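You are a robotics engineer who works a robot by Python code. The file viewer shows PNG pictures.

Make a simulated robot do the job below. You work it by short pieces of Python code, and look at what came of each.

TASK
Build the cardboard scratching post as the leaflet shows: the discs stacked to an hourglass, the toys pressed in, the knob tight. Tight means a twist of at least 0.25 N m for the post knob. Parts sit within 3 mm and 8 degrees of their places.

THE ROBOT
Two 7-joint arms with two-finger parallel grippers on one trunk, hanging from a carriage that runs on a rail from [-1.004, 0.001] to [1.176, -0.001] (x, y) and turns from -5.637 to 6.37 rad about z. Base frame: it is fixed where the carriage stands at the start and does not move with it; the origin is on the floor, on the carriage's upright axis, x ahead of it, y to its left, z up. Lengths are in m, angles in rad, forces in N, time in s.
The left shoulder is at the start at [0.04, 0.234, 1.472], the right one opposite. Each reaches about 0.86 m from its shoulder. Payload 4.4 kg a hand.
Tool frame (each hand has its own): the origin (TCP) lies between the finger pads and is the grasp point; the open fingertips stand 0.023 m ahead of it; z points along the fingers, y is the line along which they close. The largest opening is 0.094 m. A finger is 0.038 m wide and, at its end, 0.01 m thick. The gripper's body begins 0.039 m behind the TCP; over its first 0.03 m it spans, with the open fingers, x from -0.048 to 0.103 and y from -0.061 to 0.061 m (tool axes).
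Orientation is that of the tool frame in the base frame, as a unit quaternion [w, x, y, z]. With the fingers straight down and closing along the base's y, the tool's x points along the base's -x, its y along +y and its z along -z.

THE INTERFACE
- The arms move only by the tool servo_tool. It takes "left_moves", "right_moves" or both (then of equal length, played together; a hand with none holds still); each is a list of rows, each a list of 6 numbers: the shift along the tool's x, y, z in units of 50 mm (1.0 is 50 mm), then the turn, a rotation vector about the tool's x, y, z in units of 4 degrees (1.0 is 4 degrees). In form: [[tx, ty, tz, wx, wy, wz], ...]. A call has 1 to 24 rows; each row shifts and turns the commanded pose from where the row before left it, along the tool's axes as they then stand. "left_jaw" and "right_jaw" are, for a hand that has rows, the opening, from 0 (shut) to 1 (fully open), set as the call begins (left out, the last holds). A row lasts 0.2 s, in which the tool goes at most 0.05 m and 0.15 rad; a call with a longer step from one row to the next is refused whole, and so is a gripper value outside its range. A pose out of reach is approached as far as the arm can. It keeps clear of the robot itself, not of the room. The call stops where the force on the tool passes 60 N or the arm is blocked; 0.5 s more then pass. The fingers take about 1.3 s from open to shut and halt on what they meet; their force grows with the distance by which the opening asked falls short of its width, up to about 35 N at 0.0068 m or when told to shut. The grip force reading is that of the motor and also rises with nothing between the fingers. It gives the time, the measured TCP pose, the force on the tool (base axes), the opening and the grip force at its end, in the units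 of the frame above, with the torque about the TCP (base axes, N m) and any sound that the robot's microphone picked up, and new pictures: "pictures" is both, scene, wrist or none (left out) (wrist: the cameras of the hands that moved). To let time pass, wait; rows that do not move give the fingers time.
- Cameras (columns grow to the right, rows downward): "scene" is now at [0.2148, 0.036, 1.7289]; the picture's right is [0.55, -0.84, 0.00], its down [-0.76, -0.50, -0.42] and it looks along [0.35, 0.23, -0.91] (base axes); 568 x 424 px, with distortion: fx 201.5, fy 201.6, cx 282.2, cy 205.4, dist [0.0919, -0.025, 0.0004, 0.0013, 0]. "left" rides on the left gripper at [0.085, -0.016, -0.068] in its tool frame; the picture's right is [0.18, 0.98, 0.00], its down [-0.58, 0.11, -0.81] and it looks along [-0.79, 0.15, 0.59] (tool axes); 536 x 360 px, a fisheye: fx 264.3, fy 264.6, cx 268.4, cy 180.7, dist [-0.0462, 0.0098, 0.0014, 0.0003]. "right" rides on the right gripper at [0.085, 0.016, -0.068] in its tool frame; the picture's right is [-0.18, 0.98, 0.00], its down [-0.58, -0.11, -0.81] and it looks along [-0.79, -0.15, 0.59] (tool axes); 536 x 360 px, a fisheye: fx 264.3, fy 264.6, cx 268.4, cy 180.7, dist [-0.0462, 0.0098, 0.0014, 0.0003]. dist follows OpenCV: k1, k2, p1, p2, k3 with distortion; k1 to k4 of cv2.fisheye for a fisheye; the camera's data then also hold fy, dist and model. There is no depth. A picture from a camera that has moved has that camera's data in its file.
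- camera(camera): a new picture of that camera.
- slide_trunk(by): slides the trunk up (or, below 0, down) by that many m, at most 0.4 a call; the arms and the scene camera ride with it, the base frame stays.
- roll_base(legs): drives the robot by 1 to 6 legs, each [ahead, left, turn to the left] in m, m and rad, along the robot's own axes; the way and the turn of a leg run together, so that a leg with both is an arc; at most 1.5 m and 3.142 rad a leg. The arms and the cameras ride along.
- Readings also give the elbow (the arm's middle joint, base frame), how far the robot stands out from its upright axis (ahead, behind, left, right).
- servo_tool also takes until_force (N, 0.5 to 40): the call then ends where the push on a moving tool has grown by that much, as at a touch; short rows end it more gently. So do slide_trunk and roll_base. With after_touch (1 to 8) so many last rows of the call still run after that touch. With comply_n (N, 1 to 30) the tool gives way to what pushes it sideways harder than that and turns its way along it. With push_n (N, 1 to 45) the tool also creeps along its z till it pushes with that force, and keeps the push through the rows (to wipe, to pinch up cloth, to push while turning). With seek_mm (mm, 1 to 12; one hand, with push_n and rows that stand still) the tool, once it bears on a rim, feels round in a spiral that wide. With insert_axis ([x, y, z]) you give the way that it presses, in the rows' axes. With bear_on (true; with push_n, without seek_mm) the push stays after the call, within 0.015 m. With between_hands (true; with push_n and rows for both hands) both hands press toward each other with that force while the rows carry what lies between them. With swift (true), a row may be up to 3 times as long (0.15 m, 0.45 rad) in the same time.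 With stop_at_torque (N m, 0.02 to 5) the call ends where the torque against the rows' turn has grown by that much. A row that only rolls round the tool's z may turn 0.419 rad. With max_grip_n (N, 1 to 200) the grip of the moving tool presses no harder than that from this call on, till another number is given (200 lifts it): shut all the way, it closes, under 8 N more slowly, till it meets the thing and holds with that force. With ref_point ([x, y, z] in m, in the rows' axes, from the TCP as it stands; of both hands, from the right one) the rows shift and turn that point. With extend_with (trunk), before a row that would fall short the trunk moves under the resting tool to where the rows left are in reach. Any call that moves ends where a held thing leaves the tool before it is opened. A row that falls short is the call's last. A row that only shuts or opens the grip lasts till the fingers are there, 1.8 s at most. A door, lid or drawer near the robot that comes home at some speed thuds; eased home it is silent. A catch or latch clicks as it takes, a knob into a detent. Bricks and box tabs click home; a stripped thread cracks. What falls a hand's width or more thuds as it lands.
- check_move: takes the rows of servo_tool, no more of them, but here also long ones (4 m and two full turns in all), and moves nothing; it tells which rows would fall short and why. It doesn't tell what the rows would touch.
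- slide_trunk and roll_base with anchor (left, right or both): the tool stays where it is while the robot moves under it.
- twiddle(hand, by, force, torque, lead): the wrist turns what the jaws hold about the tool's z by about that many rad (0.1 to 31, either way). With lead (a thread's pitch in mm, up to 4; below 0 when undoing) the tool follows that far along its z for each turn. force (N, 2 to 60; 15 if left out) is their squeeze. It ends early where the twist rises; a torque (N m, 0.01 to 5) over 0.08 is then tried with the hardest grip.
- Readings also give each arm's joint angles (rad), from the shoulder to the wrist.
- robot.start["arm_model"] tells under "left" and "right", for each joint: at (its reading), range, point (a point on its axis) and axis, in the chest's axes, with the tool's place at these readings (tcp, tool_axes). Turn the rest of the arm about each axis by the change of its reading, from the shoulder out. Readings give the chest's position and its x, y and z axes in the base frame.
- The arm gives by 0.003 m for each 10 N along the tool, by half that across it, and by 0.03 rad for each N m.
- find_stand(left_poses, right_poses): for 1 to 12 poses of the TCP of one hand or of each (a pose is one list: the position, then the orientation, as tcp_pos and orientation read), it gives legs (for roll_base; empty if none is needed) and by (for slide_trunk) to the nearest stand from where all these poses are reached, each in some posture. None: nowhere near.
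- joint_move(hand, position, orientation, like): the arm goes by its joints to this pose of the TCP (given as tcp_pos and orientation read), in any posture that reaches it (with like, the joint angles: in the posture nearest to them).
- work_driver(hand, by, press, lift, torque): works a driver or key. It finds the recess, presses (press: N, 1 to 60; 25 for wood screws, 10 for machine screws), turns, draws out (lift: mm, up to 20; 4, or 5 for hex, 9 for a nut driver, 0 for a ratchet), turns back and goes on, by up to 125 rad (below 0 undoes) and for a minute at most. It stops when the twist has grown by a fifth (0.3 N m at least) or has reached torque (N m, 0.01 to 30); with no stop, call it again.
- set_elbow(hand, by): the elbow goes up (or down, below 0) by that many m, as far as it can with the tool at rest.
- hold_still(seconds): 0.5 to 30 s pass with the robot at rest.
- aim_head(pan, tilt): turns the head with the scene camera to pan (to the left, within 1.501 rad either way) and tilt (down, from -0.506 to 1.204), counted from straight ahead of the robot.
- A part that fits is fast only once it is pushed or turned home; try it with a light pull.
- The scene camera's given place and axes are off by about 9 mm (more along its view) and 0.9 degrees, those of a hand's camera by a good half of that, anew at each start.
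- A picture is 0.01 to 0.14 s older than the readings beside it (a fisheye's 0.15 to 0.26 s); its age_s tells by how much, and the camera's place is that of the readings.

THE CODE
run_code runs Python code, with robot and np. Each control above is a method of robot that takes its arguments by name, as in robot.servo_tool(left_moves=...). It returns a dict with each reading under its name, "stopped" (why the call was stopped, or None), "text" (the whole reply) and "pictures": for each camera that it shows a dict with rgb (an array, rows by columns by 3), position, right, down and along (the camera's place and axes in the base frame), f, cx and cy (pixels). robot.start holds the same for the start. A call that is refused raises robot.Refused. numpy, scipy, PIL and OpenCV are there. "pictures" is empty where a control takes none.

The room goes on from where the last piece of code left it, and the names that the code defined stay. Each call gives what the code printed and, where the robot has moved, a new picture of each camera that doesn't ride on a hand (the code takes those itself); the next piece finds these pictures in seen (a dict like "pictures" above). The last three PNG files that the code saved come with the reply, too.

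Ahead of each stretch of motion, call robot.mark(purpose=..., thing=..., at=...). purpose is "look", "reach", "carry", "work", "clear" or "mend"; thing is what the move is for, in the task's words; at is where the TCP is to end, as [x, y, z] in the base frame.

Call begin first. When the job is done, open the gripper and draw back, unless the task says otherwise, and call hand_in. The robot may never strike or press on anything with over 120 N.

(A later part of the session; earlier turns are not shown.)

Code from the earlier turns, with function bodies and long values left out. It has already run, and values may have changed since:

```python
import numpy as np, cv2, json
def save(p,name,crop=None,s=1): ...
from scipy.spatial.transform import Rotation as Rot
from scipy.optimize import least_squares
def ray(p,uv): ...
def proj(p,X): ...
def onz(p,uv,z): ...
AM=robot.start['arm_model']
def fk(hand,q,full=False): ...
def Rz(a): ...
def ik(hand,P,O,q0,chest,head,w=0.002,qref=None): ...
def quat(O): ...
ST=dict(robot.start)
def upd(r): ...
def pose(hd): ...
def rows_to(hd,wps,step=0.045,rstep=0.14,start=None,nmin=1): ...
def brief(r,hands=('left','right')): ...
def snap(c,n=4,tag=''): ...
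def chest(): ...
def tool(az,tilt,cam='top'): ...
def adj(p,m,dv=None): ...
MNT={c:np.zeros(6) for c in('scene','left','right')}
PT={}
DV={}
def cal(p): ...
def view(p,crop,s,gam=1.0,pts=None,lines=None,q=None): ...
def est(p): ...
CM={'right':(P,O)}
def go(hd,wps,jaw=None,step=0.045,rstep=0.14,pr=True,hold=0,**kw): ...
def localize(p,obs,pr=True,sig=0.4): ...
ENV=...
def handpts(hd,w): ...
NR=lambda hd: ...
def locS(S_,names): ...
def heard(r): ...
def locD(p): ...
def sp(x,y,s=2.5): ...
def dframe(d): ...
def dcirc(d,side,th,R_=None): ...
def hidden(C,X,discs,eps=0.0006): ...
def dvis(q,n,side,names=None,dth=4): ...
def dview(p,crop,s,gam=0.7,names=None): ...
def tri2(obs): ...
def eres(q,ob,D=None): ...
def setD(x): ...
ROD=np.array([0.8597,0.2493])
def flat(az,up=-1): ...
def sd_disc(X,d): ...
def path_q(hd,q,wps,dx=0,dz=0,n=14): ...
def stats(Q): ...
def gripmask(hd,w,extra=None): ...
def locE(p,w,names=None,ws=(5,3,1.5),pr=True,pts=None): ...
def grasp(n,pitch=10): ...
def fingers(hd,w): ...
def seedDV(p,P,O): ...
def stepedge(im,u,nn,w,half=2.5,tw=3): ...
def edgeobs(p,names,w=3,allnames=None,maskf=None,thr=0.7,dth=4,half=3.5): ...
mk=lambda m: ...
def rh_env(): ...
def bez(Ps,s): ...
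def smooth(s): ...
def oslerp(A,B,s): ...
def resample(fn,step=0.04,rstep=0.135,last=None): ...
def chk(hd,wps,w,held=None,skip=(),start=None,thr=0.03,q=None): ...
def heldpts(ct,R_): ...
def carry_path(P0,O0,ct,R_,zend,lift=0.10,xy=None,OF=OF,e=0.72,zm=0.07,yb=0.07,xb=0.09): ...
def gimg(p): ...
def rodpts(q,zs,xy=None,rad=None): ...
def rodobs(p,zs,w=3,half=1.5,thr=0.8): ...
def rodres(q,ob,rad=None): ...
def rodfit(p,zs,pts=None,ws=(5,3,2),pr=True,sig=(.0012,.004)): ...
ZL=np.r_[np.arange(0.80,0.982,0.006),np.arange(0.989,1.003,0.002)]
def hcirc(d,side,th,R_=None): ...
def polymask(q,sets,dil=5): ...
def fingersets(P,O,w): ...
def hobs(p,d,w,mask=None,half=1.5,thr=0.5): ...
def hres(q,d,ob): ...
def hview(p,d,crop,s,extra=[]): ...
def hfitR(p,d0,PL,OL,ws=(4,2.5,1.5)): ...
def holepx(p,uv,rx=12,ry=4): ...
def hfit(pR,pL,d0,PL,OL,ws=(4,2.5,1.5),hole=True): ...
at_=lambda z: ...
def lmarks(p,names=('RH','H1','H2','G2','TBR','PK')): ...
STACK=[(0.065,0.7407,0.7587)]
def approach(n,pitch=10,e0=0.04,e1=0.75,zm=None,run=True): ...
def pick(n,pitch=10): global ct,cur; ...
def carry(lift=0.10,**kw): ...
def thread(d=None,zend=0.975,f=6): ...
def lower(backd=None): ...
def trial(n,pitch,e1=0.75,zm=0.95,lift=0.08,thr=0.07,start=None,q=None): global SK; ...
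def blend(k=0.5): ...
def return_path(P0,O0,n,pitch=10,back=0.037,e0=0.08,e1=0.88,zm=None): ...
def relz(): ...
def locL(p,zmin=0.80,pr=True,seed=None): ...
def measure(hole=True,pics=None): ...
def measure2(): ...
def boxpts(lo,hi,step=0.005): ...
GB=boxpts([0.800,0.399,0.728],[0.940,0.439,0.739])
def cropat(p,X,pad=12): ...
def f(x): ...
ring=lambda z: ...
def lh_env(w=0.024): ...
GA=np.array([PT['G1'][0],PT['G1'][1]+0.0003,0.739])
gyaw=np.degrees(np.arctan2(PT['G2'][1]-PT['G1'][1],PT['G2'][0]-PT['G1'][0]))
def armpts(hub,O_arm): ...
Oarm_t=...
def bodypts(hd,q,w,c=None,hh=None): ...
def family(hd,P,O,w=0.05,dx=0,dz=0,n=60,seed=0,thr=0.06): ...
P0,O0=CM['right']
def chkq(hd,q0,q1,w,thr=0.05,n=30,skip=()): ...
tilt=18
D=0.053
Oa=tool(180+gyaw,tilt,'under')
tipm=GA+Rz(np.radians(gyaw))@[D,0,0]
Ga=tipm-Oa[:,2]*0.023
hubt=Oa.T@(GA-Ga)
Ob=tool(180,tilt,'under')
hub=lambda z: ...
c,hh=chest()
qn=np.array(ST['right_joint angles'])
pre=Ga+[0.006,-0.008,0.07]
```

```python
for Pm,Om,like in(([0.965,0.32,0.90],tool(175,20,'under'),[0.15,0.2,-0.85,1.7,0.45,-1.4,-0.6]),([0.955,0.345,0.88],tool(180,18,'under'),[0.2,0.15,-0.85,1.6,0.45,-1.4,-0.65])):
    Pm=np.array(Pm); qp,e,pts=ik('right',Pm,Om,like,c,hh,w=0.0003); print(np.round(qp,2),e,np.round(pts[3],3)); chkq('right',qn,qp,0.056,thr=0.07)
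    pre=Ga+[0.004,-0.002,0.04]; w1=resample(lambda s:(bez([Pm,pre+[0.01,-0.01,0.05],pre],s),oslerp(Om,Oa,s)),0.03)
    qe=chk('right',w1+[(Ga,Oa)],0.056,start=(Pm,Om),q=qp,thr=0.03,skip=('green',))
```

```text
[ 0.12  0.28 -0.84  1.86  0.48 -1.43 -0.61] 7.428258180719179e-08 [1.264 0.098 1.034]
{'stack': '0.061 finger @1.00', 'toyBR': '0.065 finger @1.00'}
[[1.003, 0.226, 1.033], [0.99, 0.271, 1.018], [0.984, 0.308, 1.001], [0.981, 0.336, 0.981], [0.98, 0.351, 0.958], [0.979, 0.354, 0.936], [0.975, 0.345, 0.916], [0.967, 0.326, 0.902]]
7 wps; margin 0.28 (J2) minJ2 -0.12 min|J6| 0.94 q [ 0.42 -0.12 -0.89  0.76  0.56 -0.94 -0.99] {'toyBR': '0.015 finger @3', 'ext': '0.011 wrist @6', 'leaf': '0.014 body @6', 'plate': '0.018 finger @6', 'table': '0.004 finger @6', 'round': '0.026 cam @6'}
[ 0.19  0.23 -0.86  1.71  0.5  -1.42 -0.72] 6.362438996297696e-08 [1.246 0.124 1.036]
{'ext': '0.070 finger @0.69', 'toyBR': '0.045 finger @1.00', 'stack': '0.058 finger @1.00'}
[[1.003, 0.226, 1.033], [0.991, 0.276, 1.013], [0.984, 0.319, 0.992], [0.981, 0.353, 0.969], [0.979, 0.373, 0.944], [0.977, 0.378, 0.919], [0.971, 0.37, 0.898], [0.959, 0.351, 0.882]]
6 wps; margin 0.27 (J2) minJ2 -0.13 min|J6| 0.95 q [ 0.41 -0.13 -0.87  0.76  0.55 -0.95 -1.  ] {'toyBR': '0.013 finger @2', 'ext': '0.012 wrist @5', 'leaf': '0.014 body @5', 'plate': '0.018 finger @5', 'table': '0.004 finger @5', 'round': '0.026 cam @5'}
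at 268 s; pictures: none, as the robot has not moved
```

```python
Pm=np.array([0.965,0.325,0.905]); Om=tool(175,20,'under'); qp,e,pts=ik('right',Pm,Om,[0.15,0.2,-0.85,1.7,0.45,-1.4,-0.6],c,hh,w=0.0003)
robot.mark(purpose='reach',thing='green arm',at=list(map(float,Ga)))
r=upd(robot.joint_move(hand='right',position=list(map(float,Pm)),orientation=list(map(float,quat(Om))),like=list(map(float,qp)))); brief(r,('right',))
CM['right']=(Pm,Om) if np.linalg.norm(pose('right')[0]-Pm)<0.004 else pose('right')
pre=Ga+[0.003,-0.003,0.035]; w1=resample(lambda s:(bez([CM['right'][0],pre+[0.012,-0.004,0.065],pre],s),oslerp(CM['right'][1],Oa,s)),0.028)
qe=chk('right',w1+[(Ga,Oa)],0.054,thr=0.03,skip=('green',))
if not r['stopped'] and min(v[0] for k,v in chk.best.items() if k!='table')>0.007:
    r=go('right',w1,jaw=0.054,hold=1); R52=snap('right',6); S10=snap('scene',4)
    seedDV(R52,*CM['right']); save(view(R52,(0,0,536,260),2.5,0.7,lines=[GB],pts={k:PT[k] for k in('G1','G2','TBL','CH')}),'a.png'); save(view(S10,(220,130,380,290),6,0.8),'b.png')
```

```text
t 271.4 stopped None
right [0.9655, 0.324, 0.9034] [-0.007, 0.984, -0.043, -0.174] F [1.6, -0.2, 0.4] M [-0.01, 0.02, 0.01] w 0.0417 0.1 q [0.138, 0.288, -0.852, 1.857, 0.494, -1.433, -0.599] elb [1.2675, 0.1041, 1.0379]
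8 wps; margin 0.28 (J2) minJ2 -0.12 min|J6| 0.93 q [ 0.43 -0.12 -0.9   0.75  0.58 -0.93 -0.99] {'toyBR': '0.019 body @7', 'ext': '0.011 wrist @7', 'leaf': '0.014 body @7', 'plate': '0.019 finger @7', 'table': '0.004 finger @7', 'round': '0.026 cam @7'}
t 273.4 stopped None
right [0.8821, 0.4151, 0.783] [-0.001, 0.988, 0.004, -0.157] F [0.6, -0.2, 1.5] M [0.03, -0.02, 0.0] w 0.0539 0.2 q [0.387, -0.045, -0.92, 0.997, 0.541, -1.068, -0.885] elb [1.1427, 0.1959, 1.0566]
  est [0.8829 0.4164 0.7837]
at 273 s; pictures: scene, a.png, b.png
```

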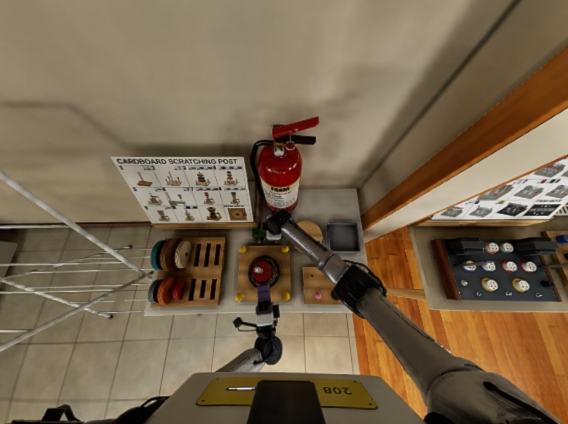

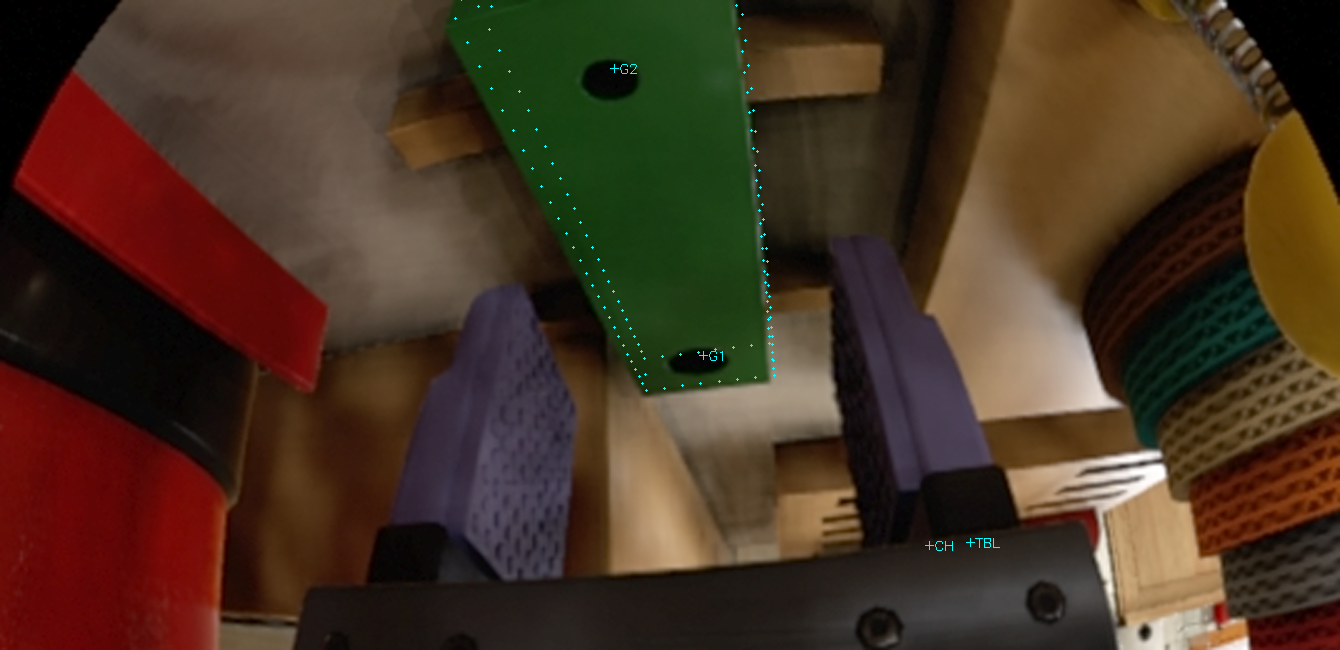

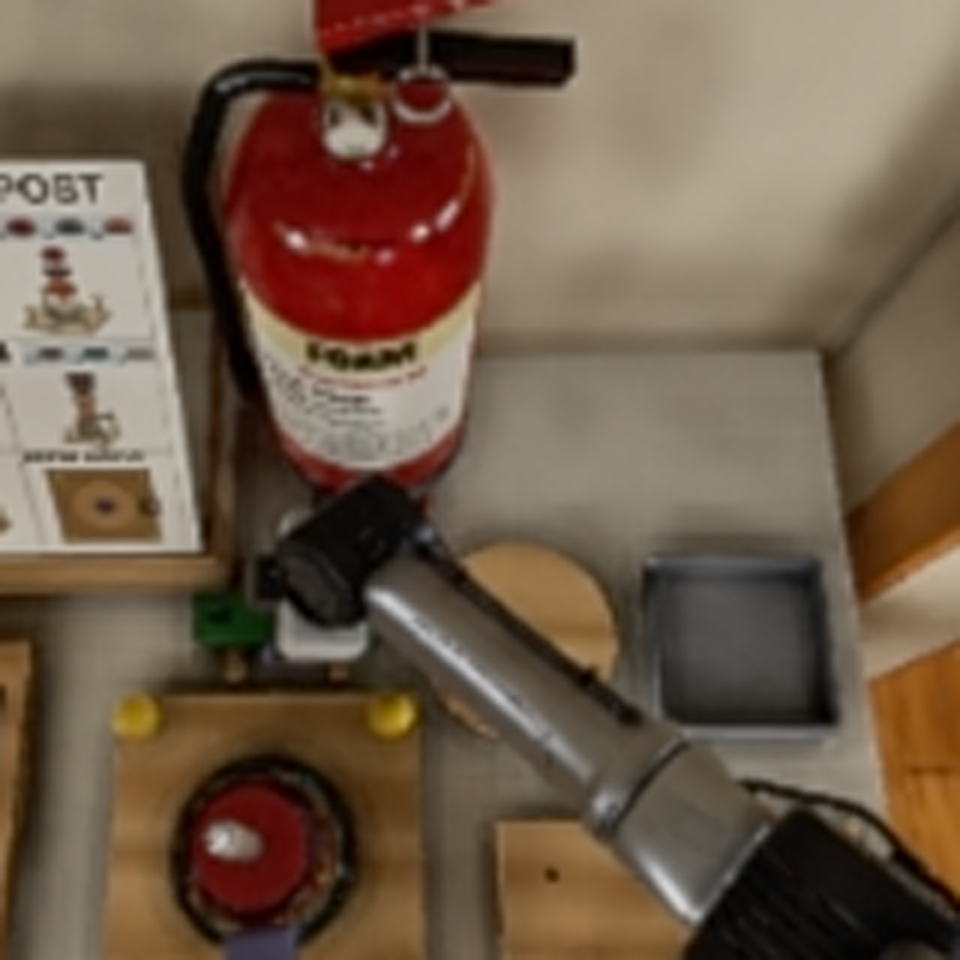

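```python
locS(S10,['H1']); print('wrist far corner',onz(cal(S10),np.array([220,130])+sp(385,478,6),0.96))
# arm model: x along the arm from the big hole, top face z=0; params: length to small hole, half width, ends, hole radii
AP=dict(L=0.1025,hw=0.020,x0=-0.020,x1=0.119,r1=0.0085,r2=0.0042,t=0.008)
def armfeat(kind,u,A=None):
    A=A or AP; u=np.atleast_1d(u); z=np.zeros(len(u))
    if kind=='h1': return np.c_[A['r1']*np.cos(u),A['r1']*np.sin(u),z]
    if kind=='h2': return np.c_[A['L']+A['r2']*np.cos(u),A['r2']*np.sin(u),z]
    if kind=='h1b': return np.c_[A['r1']*np.cos(u),A['r1']*np.sin(u),z-A['t']]
    if kind=='h2b': return np.c_[A['L']+A['r2']*np.cos(u),A['r2']*np.sin(u),z-A['t']]
    zz=z-A['t']*kind.endswith('b')
    if kind[:2]=='y+': return np.c_[u,z+A['hw'],zz]
    if kind[:2]=='y-': return np.c_[u,z-A['hw'],zz]
    if kind[:2]=='x0': return np.c_[z+A['x0'],u,zz]
    if kind[:2]=='x1': return np.c_[z+A['x1'],u,zz]
def armobs(p,q,hubp,Ro,feats,w,half=1.5,mask=None,thr=0.35):
    im=gimg(p); ob=[]
    for kind,us in feats.items():
        uv=proj(q,armfeat(kind,us)@Ro.T+hubp); t=proj(q,armfeat(kind,us+1e-4)@Ro.T+hubp)-uv; t/=np.linalg.norm(t,axis=1)[:,None]; nn=np.c_[-t[:,1],t[:,0]]
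        for i,u in enumerate(uv):
            if u[0]<4 or u[1]<4 or u[0]>531 or u[1]>355 or (mask is not None and mask[int(u[1]),int(u[0])]): continue
            e,g=stepedge(im,u,nn[i],min(w,3) if kind[0]=='h' else w,half,tw=0.7 if kind[0]=='h' else 2)
            if g>thr: ob.append((kind,us[i],e,nn[i]))
    return ob
def armres(q,hubp,Ro,ob,A=None):
    X=np.array([armfeat(o[0],o[1],A)[0] for o in ob])@Ro.T+hubp
    return ((proj(q,X)-np.array([o[2] for o in ob]))*np.array([o[3] for o in ob])).sum(1)
def armlines(hubp,Ro,feats): return [armfeat(k,u)@Ro.T+hubp for k,u in feats.items()]
TH=np.radians(np.arange(0,360,15))
FT={'h1':TH,'h2':TH,'y+':np.arange(-.016,.116,.004),'y-':np.arange(-.016,.116,.004),'x0':np.arange(-.016,.017,.004),'x1':np.arange(-.016,.017,.004)}
localize(R52,dict(G1=sp(698,361),G2=sp(610,79)))
Ra=Rz(np.radians(gyaw)); GA=PT['G1'].copy(); keys=['L','hw','x0','x1','r1','r2']; AP0=dict(AP)
for w in(4,2.5,1.5):
    ob=armobs(R52,cal(R52),GA,Ra,FT,w)
    def f(x):
        A=dict(AP); A.update(zip(keys,x[6:])); return np.r_[armres(adj(R52,MNT['right'],x[:6]),GA,Ra,ob,A)/0.7,x[:6]/np.array([.0012]*3+[.004]*3),(x[6:]-[AP0[k] for k in keys])/np.array([.0007,.0005,.002,.002,.001,.001])]
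    s=least_squares(f,np.r_[DV[R52['id']],[AP[k] for k in keys]],loss='soft_l1',x_scale=0.001); DV[R52['id']]=s.x[:6]; AP.update(zip(keys,s.x[6:]))
print(np.round(s.x*1000,1),np.median(np.abs(s.fun)),len(ob)); P,O=est(R52); print(P-pre,P-pose('right')[0],np.degrees(Rot.from_matrix(O@Oa.T).as_rotvec()))
save(view(R52,(140,0,380,180),5,0.6,lines=armlines(GA,Ra,FT)),'a.png')
```

```text
dv [-0.1 -0.2 -0.  -1.6  0.7 -0.2] res [-0.  0.]
wrist far corner [0.9477 0.4534 0.96  ]
dv [ 3.  -0.6 -0.3 -0.6 -0.4  7.3] res [ 0.5  0.2 -0.3 -0.2]
[  1.5   0.1  -1.6   0.8   1.4  14.1 102.1  20.  -19.4 119.8   8.4   4.3] 0.22042038512934004 120
[-0.0007 -0.0012 -0.0026] [ 0.      0.0001 -0.0019] [0.2613 0.143  0.6109]
at 273 s; pictures: a.png
```

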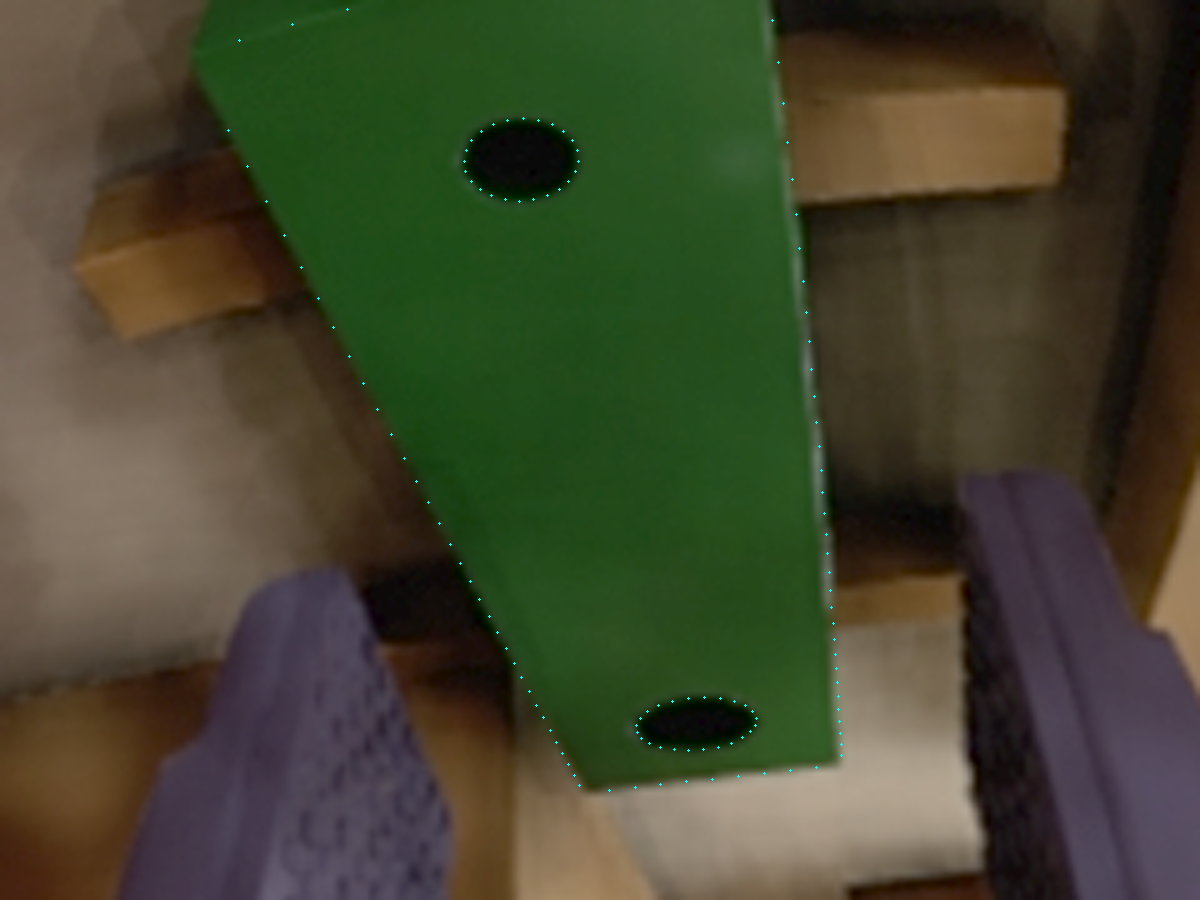

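```python
CM['right']=(P,O)
Oa=tool(180+gyaw,tilt,'under'); tipm=GA+Ra@[D,0,0]; tipm[2]=0.717+0.0045+0.019*np.sin(np.radians(tilt)); Ga=tipm-Oa[:,2]*0.023
r=go('right',[(Ga+[0,0,0.012],Oa,0.012),(Ga,Oa,0.006)]); print(heard(r))
if abs(r['right_wrist_force'][2])<5:
    r=go('right',[],jaw=0,max_grip_n=25)
R53=snap('right',6); seedDV(R53,*CM['right'])
mR=gripmask('right',0.04)
def armfitR(p,ws=(5,2.5,1.5)):
    for w in ws:
        ob=armobs(p,cal(p),GA,Ra,FT,w,mask=mR)
        s=least_squares(lambda x:np.r_[armres(adj(p,MNT['right'],x),GA,Ra,ob)/0.7,(x-DV[R52['id']])/np.array([.0015]*3+[.006]*3)],DV[p['id']],loss='soft_l1',x_scale=0.001); DV[p['id']]=s.x
    print(np.round(s.x*1000,1),np.median(np.abs(s.fun)),len(ob)); return est(p)
P,O=armfitR(R53); print(P-Ga,np.degrees(Rot.from_matrix(O@Oa.T).as_rotvec())); hubt=O.T@(GA-P); Rt=O.T@Ra; print(hubt)
save(view(R53,(100,0,420,240),4,0.6,lines=armlines(GA,Ra,FT)),'a.png')
```

```text
t 274.6 stopped None
right [0.8806, 0.4198, 0.7524] [0.002, 0.988, -0.002, -0.158] F [0.7, 0.3, -0.5] M [0.04, 0.02, -0.02] w 0.0539 0.1 q [0.421, -0.11, -0.908, 0.782, 0.578, -0.949, -0.965] elb [1.1199, 0.2066, 1.0683]
  est [0.8799 0.4191 0.7492]
[]
t 275.9 stopped None
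right [0.8804, 0.4201, 0.7522] [0.003, 0.988, 0.0, -0.154] F [0.0, -0.2, 0.1] M [0.03, 0.02, 0.02] w 0.0394 22.0 q [0.422, -0.112, -0.909, 0.777, 0.571, -0.953, -0.96] elb [1.1153, 0.2073, 1.0641]
  est [0.8799 0.4191 0.7492]
[-1.1 -0.5 -0.9 -1.1 -1.2  9.7] 0.30493415888353415 85
[ 0.0009 -0.     -0.0001] [-0.3595 -0.3557 -0.0119]
[-0.0551 -0.0001  0.0279]
at 276 s; pictures: scene, a.png
```

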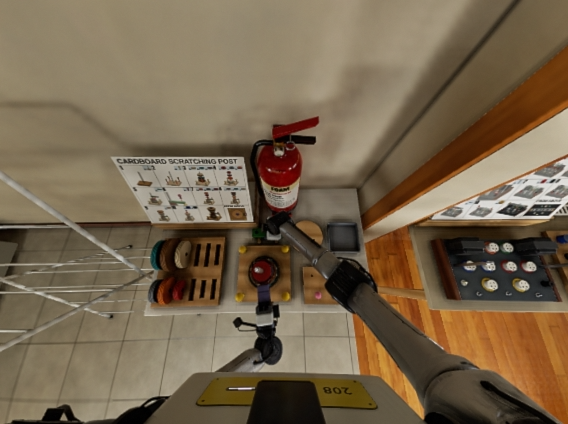

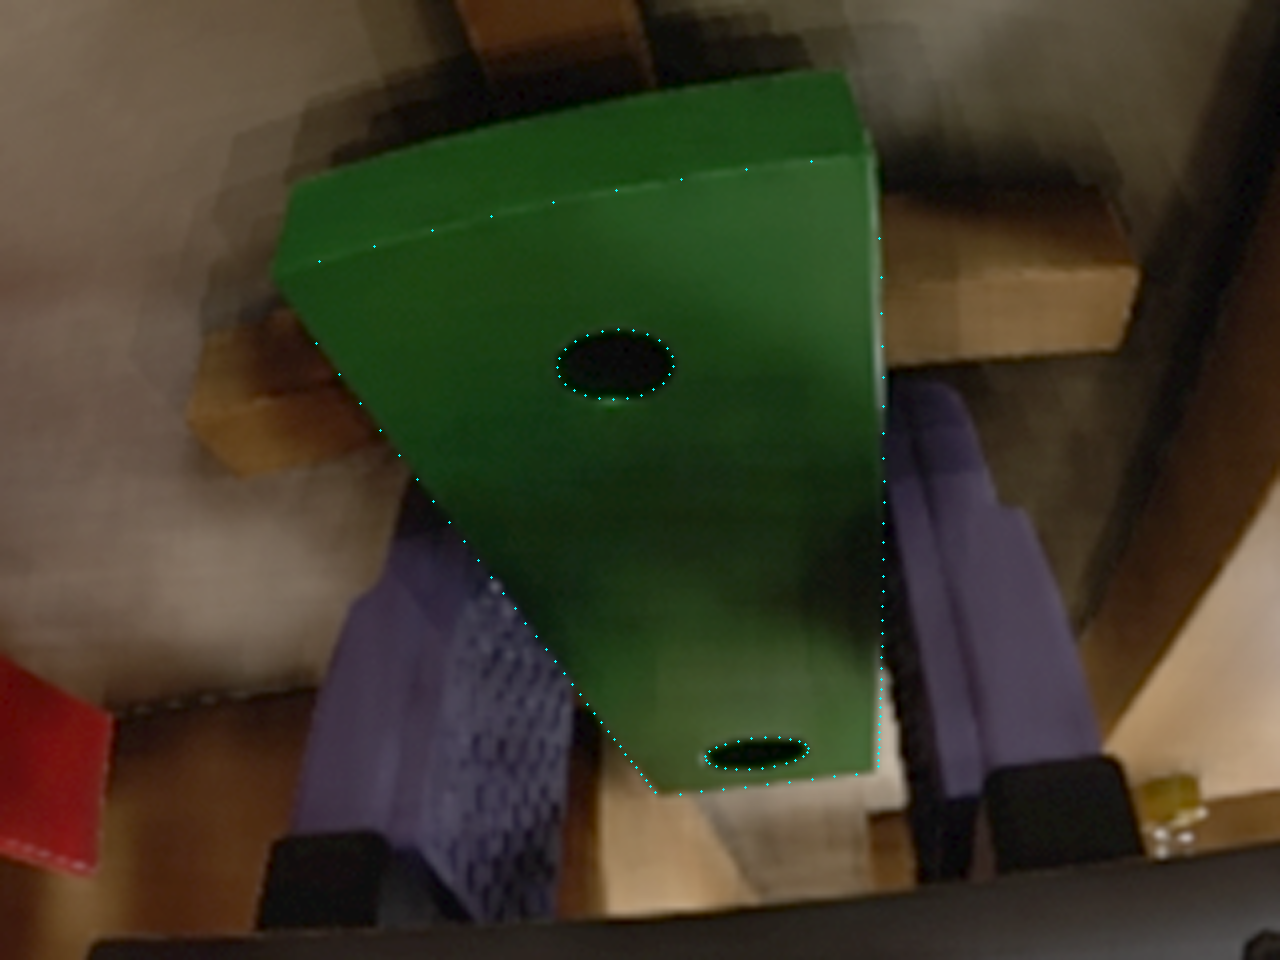

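```python
CM['right']=(P,O); Ob=Rt.T.copy(); hub=lambda z:np.r_[ROD,z]-Ob@hubt
H=armpts(hubt,Rt); H=np.c_[H,np.zeros(len(H))]; ENV.pop('green',None)
ctrl=[P+[0,-0.002,0.02],P+[0.0,-0.025,0.10],hub(1.0)+[0.01,0.11,0],hub(1.052)+[0,0.045,0],hub(1.028)]
w2=[(P+[0,-0.0005,0.008],O),(ctrl[0],O)]+resample(lambda s:(bez(ctrl,s),oslerp(O,Ob,s)),0.03)+[(hub(1.0205),Ob)]
qe=chk('right',w2,0.04,H,thr=0.03,skip=('table',))
rows=rows_to('right',w2,start=CM['right']); txt=robot.check_move(right_moves=rows)['text']; print(len(rows),txt[:200])
if txt.startswith('every'):
    robot.mark(purpose='carry',thing='green arm',at=list(map(float,hub(0.8572))))
    r=go('right',w2,hold=1); print(heard(r))
    R54=snap('right',6); L20=snap('left',6); seedDV(R54,*CM['right']); seedDV(L20,*CM['left'])
    save(view(R54,(100,0,420,240),4,0.6,lines=[rodpts(cal(R54),ZL)]),'a.png'); save(view(L20,(200,0,536,240),4,0.7,lines=[rodpts(cal(L20),ZL)]),'b.png')
```

```text
15 wps; margin 0.12 (J6) minJ2 -0.11 min|J6| 0.95 q [ 0.18  0.19 -0.98  2.22  0.44 -1.86 -0.38] {'plate': '0.025 finger @0', 'ext': '0.011 wrist @0', 'leaf': '0.007 held @0', 'toyBR': '0.019 body @1', 'rod': '0.010 held @14'}
15 every row is in reach
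t 279.5 stopped None
right [0.9191, 0.2487, 1.0313] [0.001, 0.988, -0.005, -0.155] F [-0.5, 1.0, -1.1] M [-0.01, -0.02, -0.02] w 0.0394 22.3 q [0.262, 0.236, -1.066, 2.229, 0.501, -1.817, -0.271] elb [1.2416, 0.148, 1.0433]
  est [0.9207 0.2493 1.0304]
[]
at 279 s; pictures: scene, a.png, b.png
```

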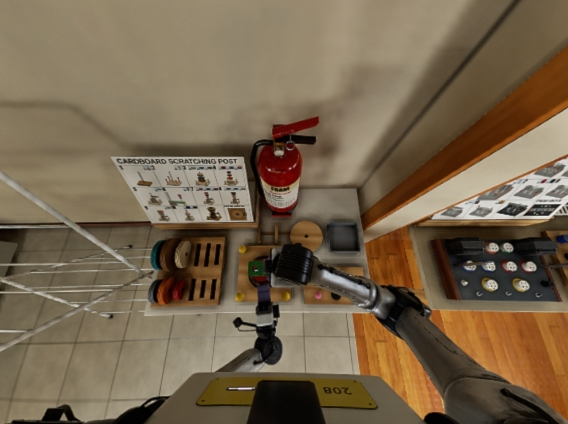

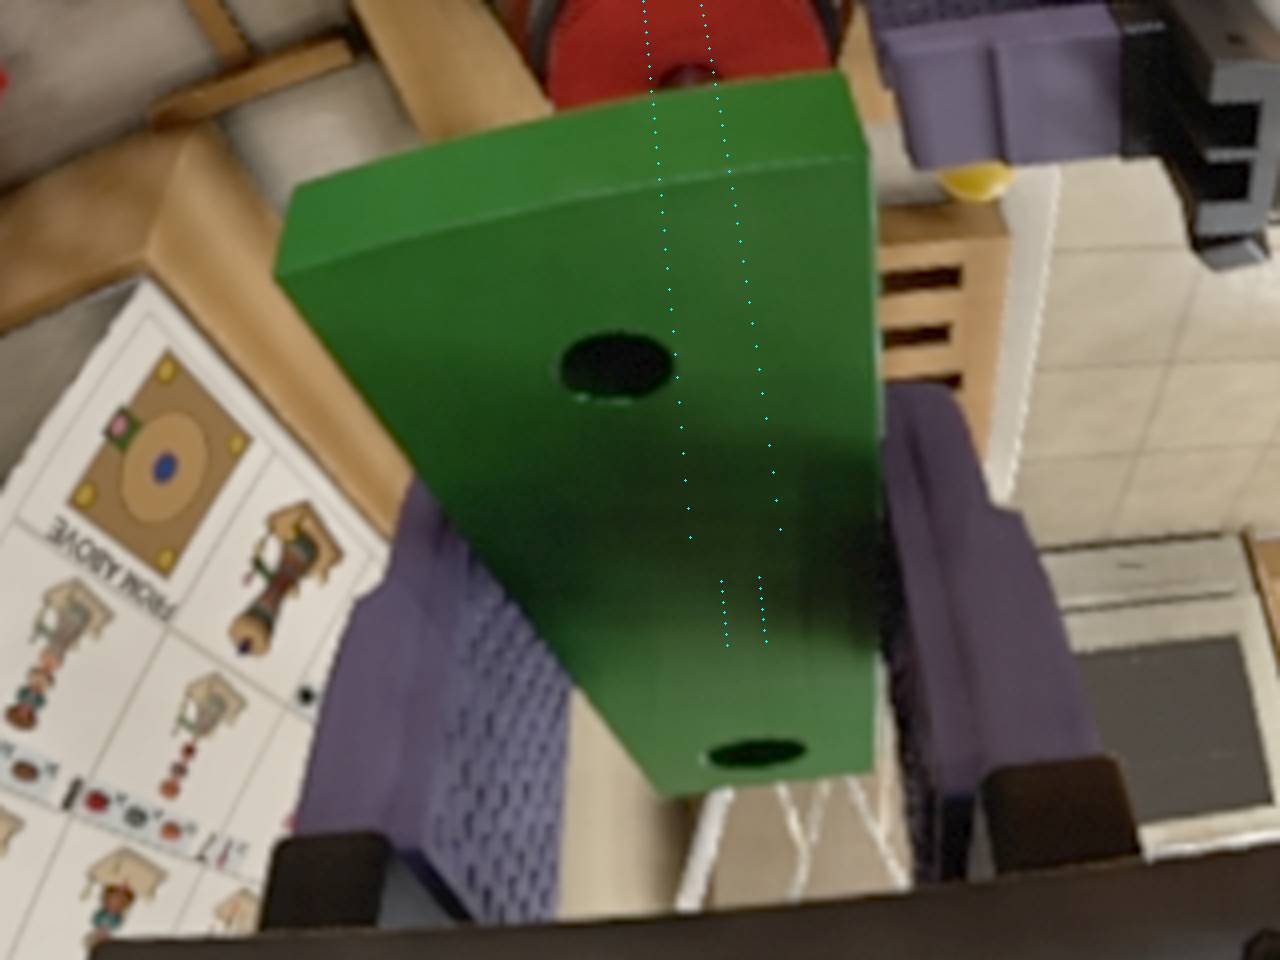

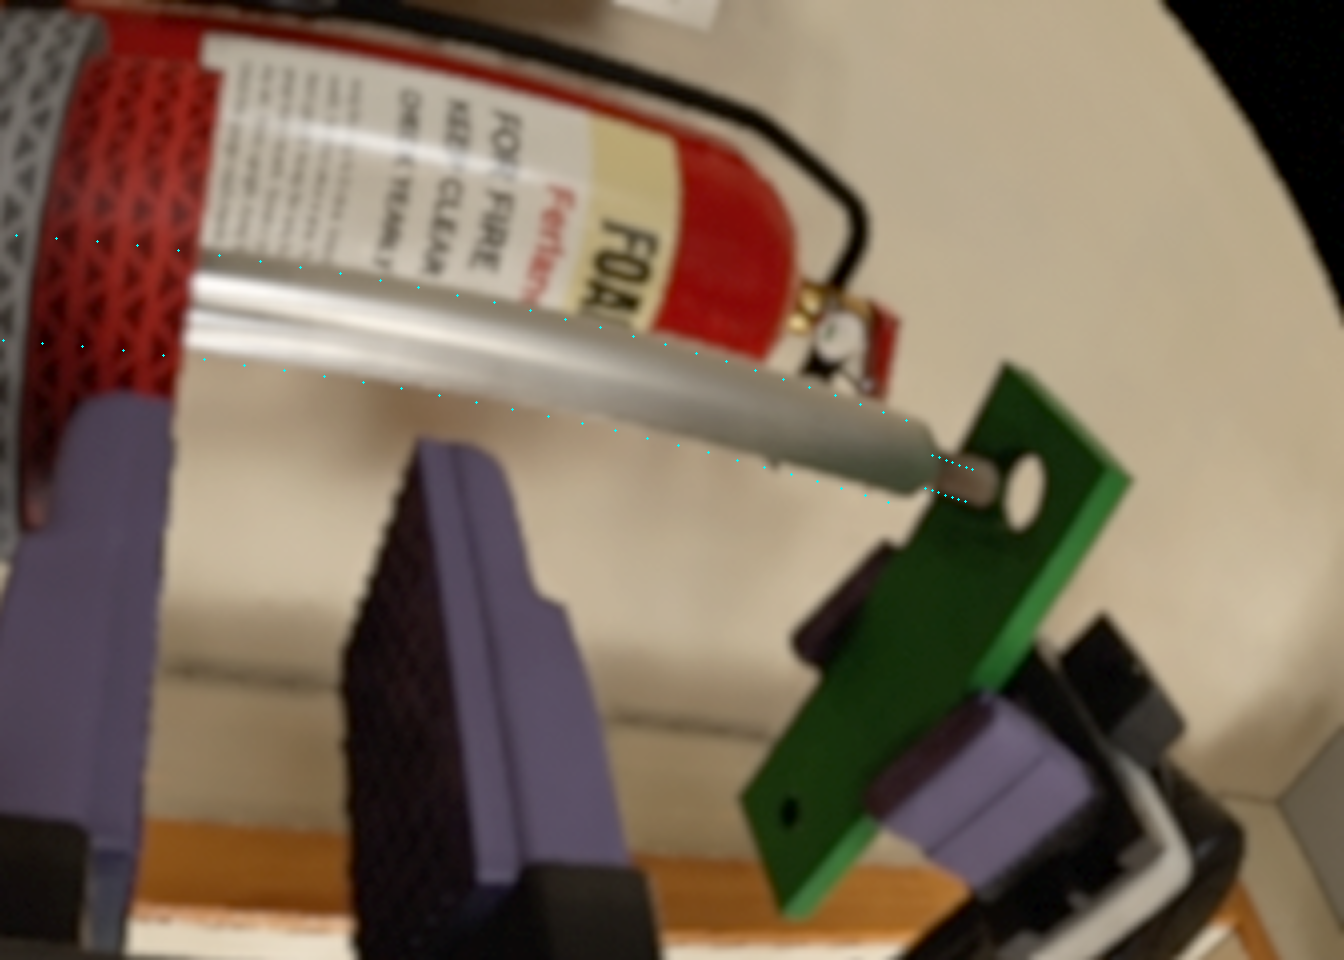

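```python
def stackfit(p,zs,levels,ws=(5,3,2),mask=None,sig=(.002,.005),pr=True):
    """localize a picture against the rod and the stacked discs"""
    for w in ws:
        ob=rodobs(p,zs,w) if len(zs) else []; DO=[]
        for i in levels:
            R_,a,b_=STACK[i]; d=np.r_[ROD,(a+b_)/2,R_-0.0002,b_-a-0.0003,0,0]; o=[x for x in hobs(p,d,w,mask,half=2) if abs(x[0])<0.9]
            if o: DO.append((d,o))
        def f(x):
            q=adj(p,MNT[p['cam']],x); return np.concatenate(([rodres(q,ob)/0.8] if ob else [])+[hres(q,d,o)/1.2 for d,o in DO]+[x/np.array([sig[0]]*3+[sig[1]]*3)])
        s=least_squares(f,DV[p['id']],loss='soft_l1',f_scale=0.7,x_scale=0.001); DV[p['id']]=s.x
    if pr: print('stackfit',np.round(s.x*1000,1),len(ob),[len(o) for d,o in DO],np.median(np.abs(s.fun)))
ZU=np.r_[np.arange(0.856,0.981,0.005),np.arange(0.994,1.003,0.002)]
stackfit(L20,ZU,[2,3,4,5],mask=gripmask('left',0.024))
qL=cal(L20); print('tip',proj(qL,np.r_[ROD,1.006]),proj(qL,np.r_[ROD,0.986]))
FB={'h1b':np.radians(np.arange(-200,-50,12)),'h2b':TH,'y+b':np.r_[np.arange(-.016,-0.002,.003),np.arange(0.075,.116,.004)],'y-':np.r_[np.arange(-.016,0.025,.004),np.arange(0.085,.116,.004)],'y-b':np.r_[np.arange(-.016,0.025,.004),np.arange(0.085,.116,.004)],'x0':np.arange(-.016,.017,.003),'x1b':np.arange(-.016,.017,.003)}
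def armfitL(p,hub0,R0,FB,ws=(5,3,1.5),sig=(.003,.003,.002)):
    x=np.zeros(6); q=cal(p)
    for w in ws:
        ob=armobs(p,q,hub0+x[:3],Rot.from_rotvec(x[3:]).as_matrix()@R0,FB,w,mask=gripmask('left',0.024)*(np.arange(536)<380)[None],half=1.5)
        s=least_squares(lambda x:np.r_[armres(q,hub0+x[:3],Rot.from_rotvec(x[3:]).as_matrix()@R0,ob)/0.7,x/np.r_[sig,[.012]*3]],x,loss='soft_l1',x_scale=0.001); x=s.x
    h=hub0+x[:3]; R_=Rot.from_rotvec(x[3:]).as_matrix()@R0
    print('arm hub off',np.round((h[:2]-ROD)*1000,1),'z %.4f'%h[2],'rot',np.round(np.degrees(Rot.from_matrix(R_).as_rotvec()),2),len(ob),np.median(np.abs(s.fun))); return h,R_
Pr,Or=pose('right'); print('reading',(Pr+Or@hubt)-np.r_[ROD,0],np.degrees(Rot.from_matrix(Or@Rt).as_rotvec()))
h,Rh=armfitL(L20,np.r_[ROD,1.0205],np.eye(3),FB)
save(view(L20,(370,70,500,240),7,0.7,lines=[rodpts(qL,ZU)]+armlines(h,Rh,FB)),'a.png'); th=np.radians(np.arange(0,360,3))
save(view(L20,(0,0,300,200),4,0.7,lines=[rodpts(qL,ZU)]+[hcirc(np.r_[ROD,(a+b_)/2,R_,b_-a,0,0],sd,th) for R_,a,b_ in STACK for sd in(-1,1)]),'b.png')
```

```text
stackfit [-1.7  0.9 -0.  13.3  2.3  1.4] 52 [20, 20, 18, 20] 0.5604022464646615
tip [444.0836 119.1438] [427.1977 113.3551]
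reading [-0.0016  0.      1.0216] [ 0.1615  0.1828 -0.5361]
arm hub off [-1.2 -1.5] z 1.0232 rot [ 2.83 -0.04 -0.26] 112 0.48306585612533687
at 279 s; pictures: a.png, b.png
```

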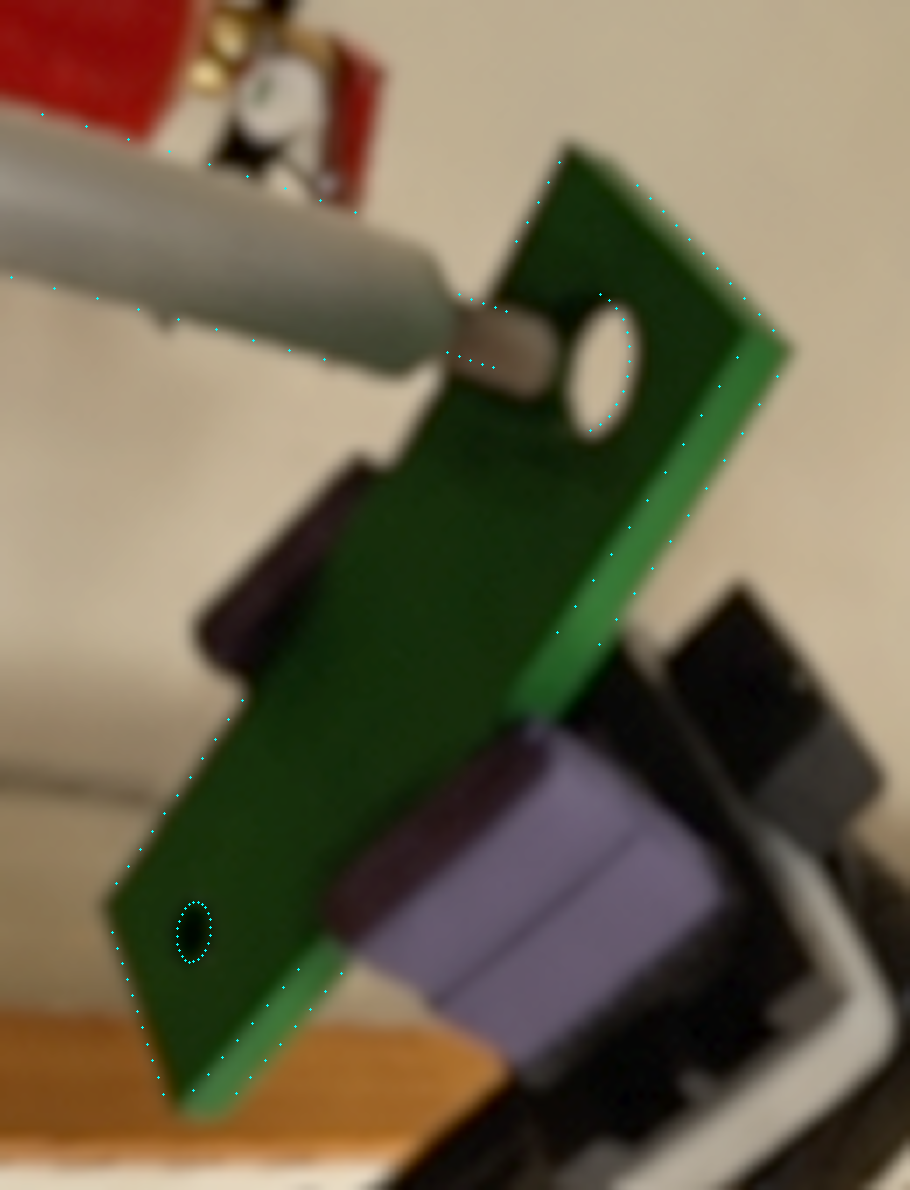

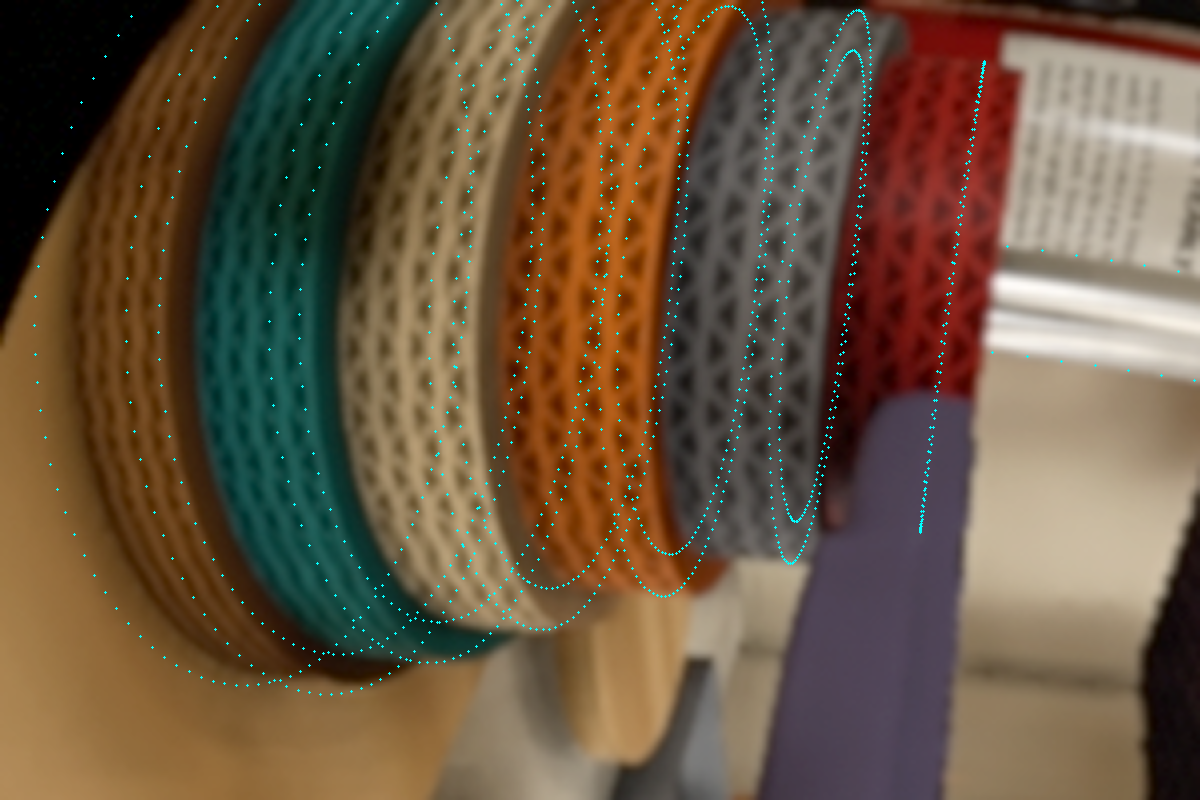

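```python
print(L20['position'],L20['tcp'],pose('left'),CM['left'], chest())
DV[L20['id']]=np.array([-.0021,.0004,-.0008,-.0025,.0038,-.0005]); qL=cal(L20); print(est(L20))
save(view(L20,(0,0,300,200),4,0.7,lines=[rodpts(qL,ZU)]+[hcirc(np.r_[ROD,(a+b_)/2,R_,b_-a,0,0],sd,th) for R_,a,b_ in STACK for sd in(-1,1)]),'b.png')
save(view(L20,(370,70,500,170),7,0.7,lines=[rodpts(qL,ZU),hcirc(np.r_[ROD,1.006,0.0033,0,0,0],1,th[::6]),hcirc(np.r_[ROD,0.983,0.008,0,0,0],1,th[::4])]),'a.png')
save(view(lower.p,(0,0,536,240),2,0.8)//2+view(L20,(0,0,536,240),2,0.8)//2,'c.png')
```

```text
[0.7956 0.1026 0.8475] [0.8724 0.1804 0.8647] (array([0.8724, 0.1804, 0.8647]), array([[-0.9936,  0.0003, -0.113 ],
       [-0.113 , -0.0056,  0.9936],
       [-0.0003,  1.    ,  0.0056]])) (array([0.8683, 0.1783, 0.8618]), array([[-0.9935,  0.0002, -0.114 ],
       [-0.114 , -0.0077,  0.9934],
       [-0.0007,  1.    ,  0.0076]])) (array([ 0.9468, -0.0012,  1.3966]), np.float64(1.5571958053027264))
(array([0.8703, 0.1801, 0.8628]), array([[-0.9936,  0.0034, -0.1127],
       [-0.1128, -0.0049,  0.9936],
       [ 0.0028,  1.    ,  0.0053]]))
at 279 s; pictures: b.png, a.png, c.png
```

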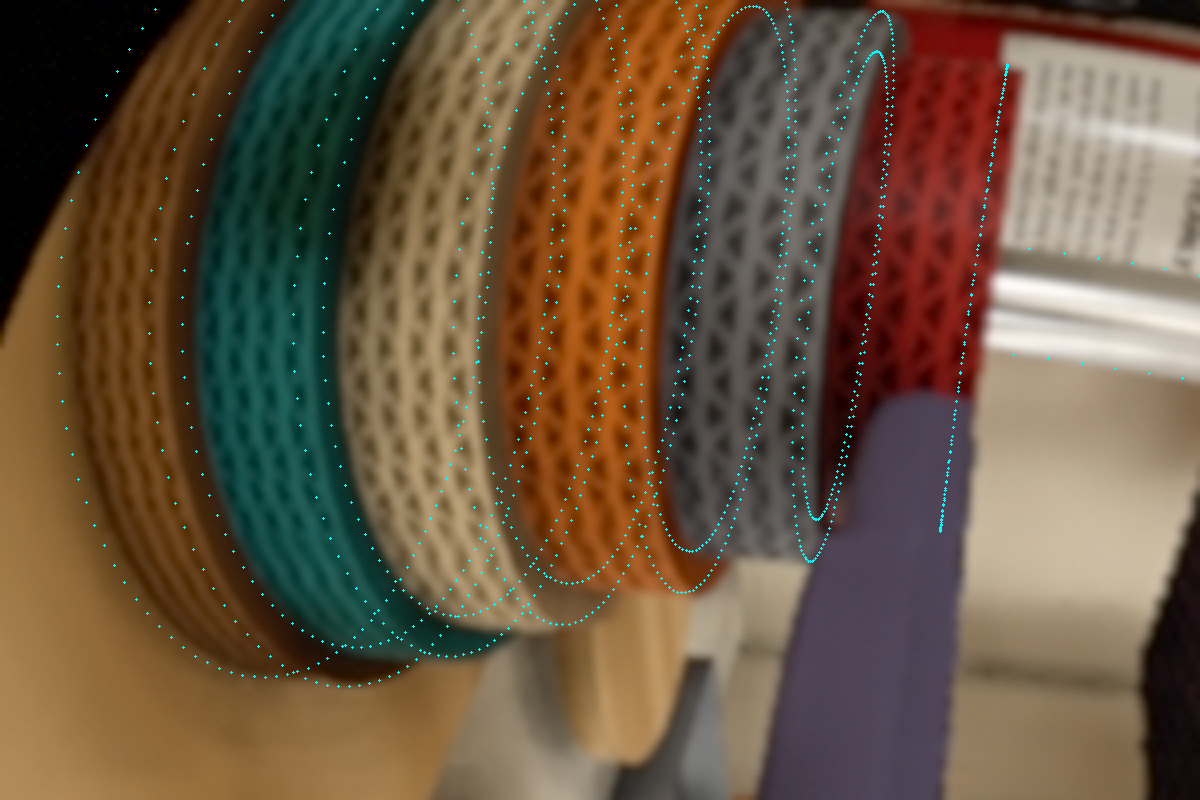

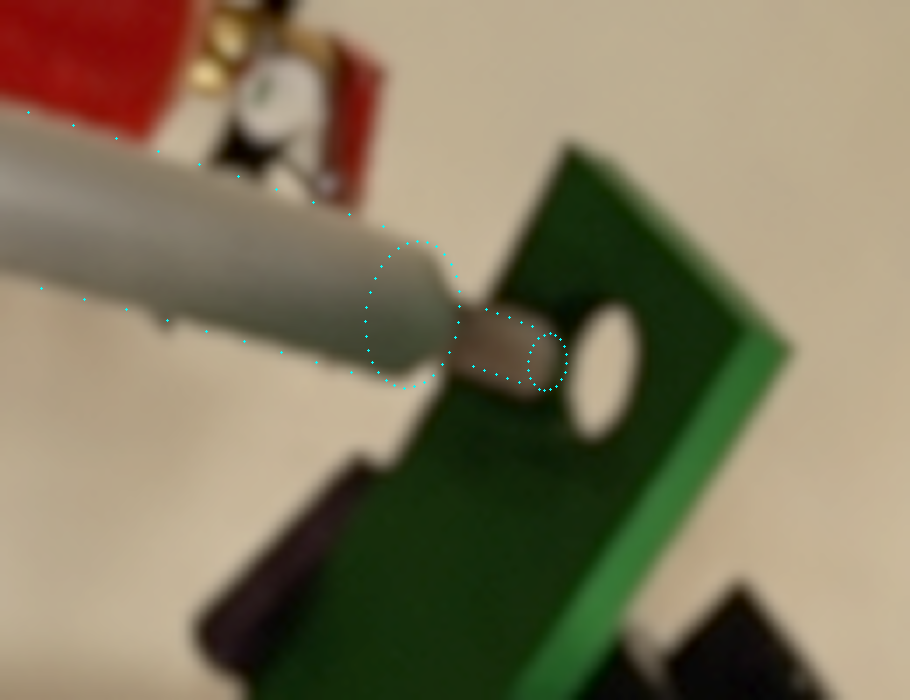

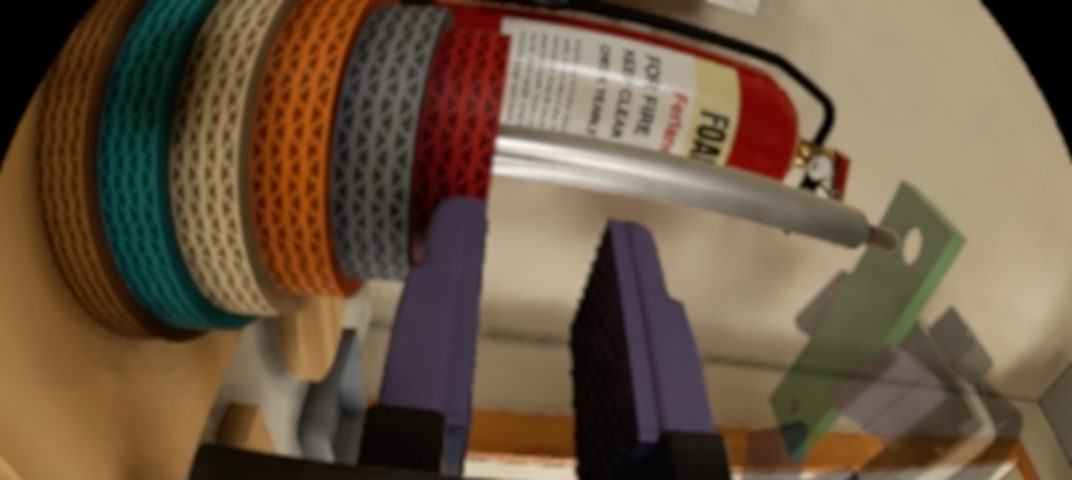

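```python
def stackfit(p,zs,levels,ws=(5,3,2),mask=None,sig=(.002,.004),pr=True,seams=None,dv0=np.zeros(6)):
    th_=np.radians(np.arange(0,360,0.5))
    for w in ws:
        ob=rodobs(p,zs,w) if len(zs) else []; DO=[]
        for i in levels:
            R_,a,b_=STACK[i]; d=np.r_[ROD,(a+b_)/2,R_-0.0002,b_-a-0.0003,0,0]; o=[x for x in hobs(p,d,w,mask,half=2) if abs(x[0])<0.9]
            if o: DO.append((d,o))
        def f(x):
            q=adj(p,MNT[p['cam']],x); o_=[]
            for (R_,z,uv) in (seams or []):
                dr=ray(q,uv); C=q['position']; o2=C[:2]-ROD; A=dr[:2]@dr[:2]; B=o2@dr[:2]; t=(-B-np.sqrt(max(B*B-A*(o2@o2-R_**2),0)))/A; o_.append((C[2]+t*dr[2]-z)/0.00015)
            return np.concatenate(([rodres(q,ob)/0.8] if ob else [])+[hres(q,d,o)/1.5 for d,o in DO]+[(x-dv0)/np.array([sig[0]]*3+[sig[1]]*3),o_])
        s=least_squares(f,DV[p['id']],loss='soft_l1',f_scale=0.7,x_scale=0.001); DV[p['id']]=s.x
    if pr: print('stackfit',np.round(s.x*1000,1),len(ob),[len(o) for d,o in DO],np.median(np.abs(s.fun)),np.round(s.fun[-len(seams or [1]):]*.15,1))
seams=[(STACK[i][0],STACK[i][1],sp(x,330,4)) for i,x in enumerate((77,197,342,501,663,829))]+[(0.035,STACK[5][2],sp(985,330,4)),(0.035,STACK[5][2],sp(1019,90,4))]
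LD0=np.array([-.0021,.0004,-.0008,-.0025,.0038,-.0005])
stackfit(L20,ZU,[2,3,4,5],mask=gripmask('left',0.024),seams=seams,dv0=LD0); qL=cal(L20); print(est(L20)[0],'tip',proj(qL,np.r_[ROD,1.006]))
h,Rh=armfitL(L20,np.r_[ROD,1.0205],np.eye(3),FB)
save(view(L20,(370,70,500,240),7,0.7,lines=[rodpts(qL,ZU),hcirc(np.r_[ROD,1.006,0.0033,0,0,0],1,th[::6])]+armlines(h,Rh,FB)),'a.png')
save(view(L20,(0,0,300,200),4,0.7,lines=[rodpts(qL,ZU)]+[hcirc(np.r_[ROD,(a+b_)/2,R_,b_-a,0,0],sd,th) for R_,a,b_ in STACK for sd in(-1,1)]),'b.png')
```

```text
stackfit [-2.7  0.  -2.7 -1.9 13.8 -0.3] 53 [20, 20, 10, 20] 0.5277363650408315 [ 0.8 -0.4  0.   0.3  0.   0.1 -0.2 -0.1]
[0.8698 0.1797 0.8602] tip [449.8861 120.7112]
arm hub off [0.1 0.3] z 1.0179 rot [ 1.89  0.69 -0.42] 112 0.48421300924013627
at 279 s; pictures: a.png, b.png
```

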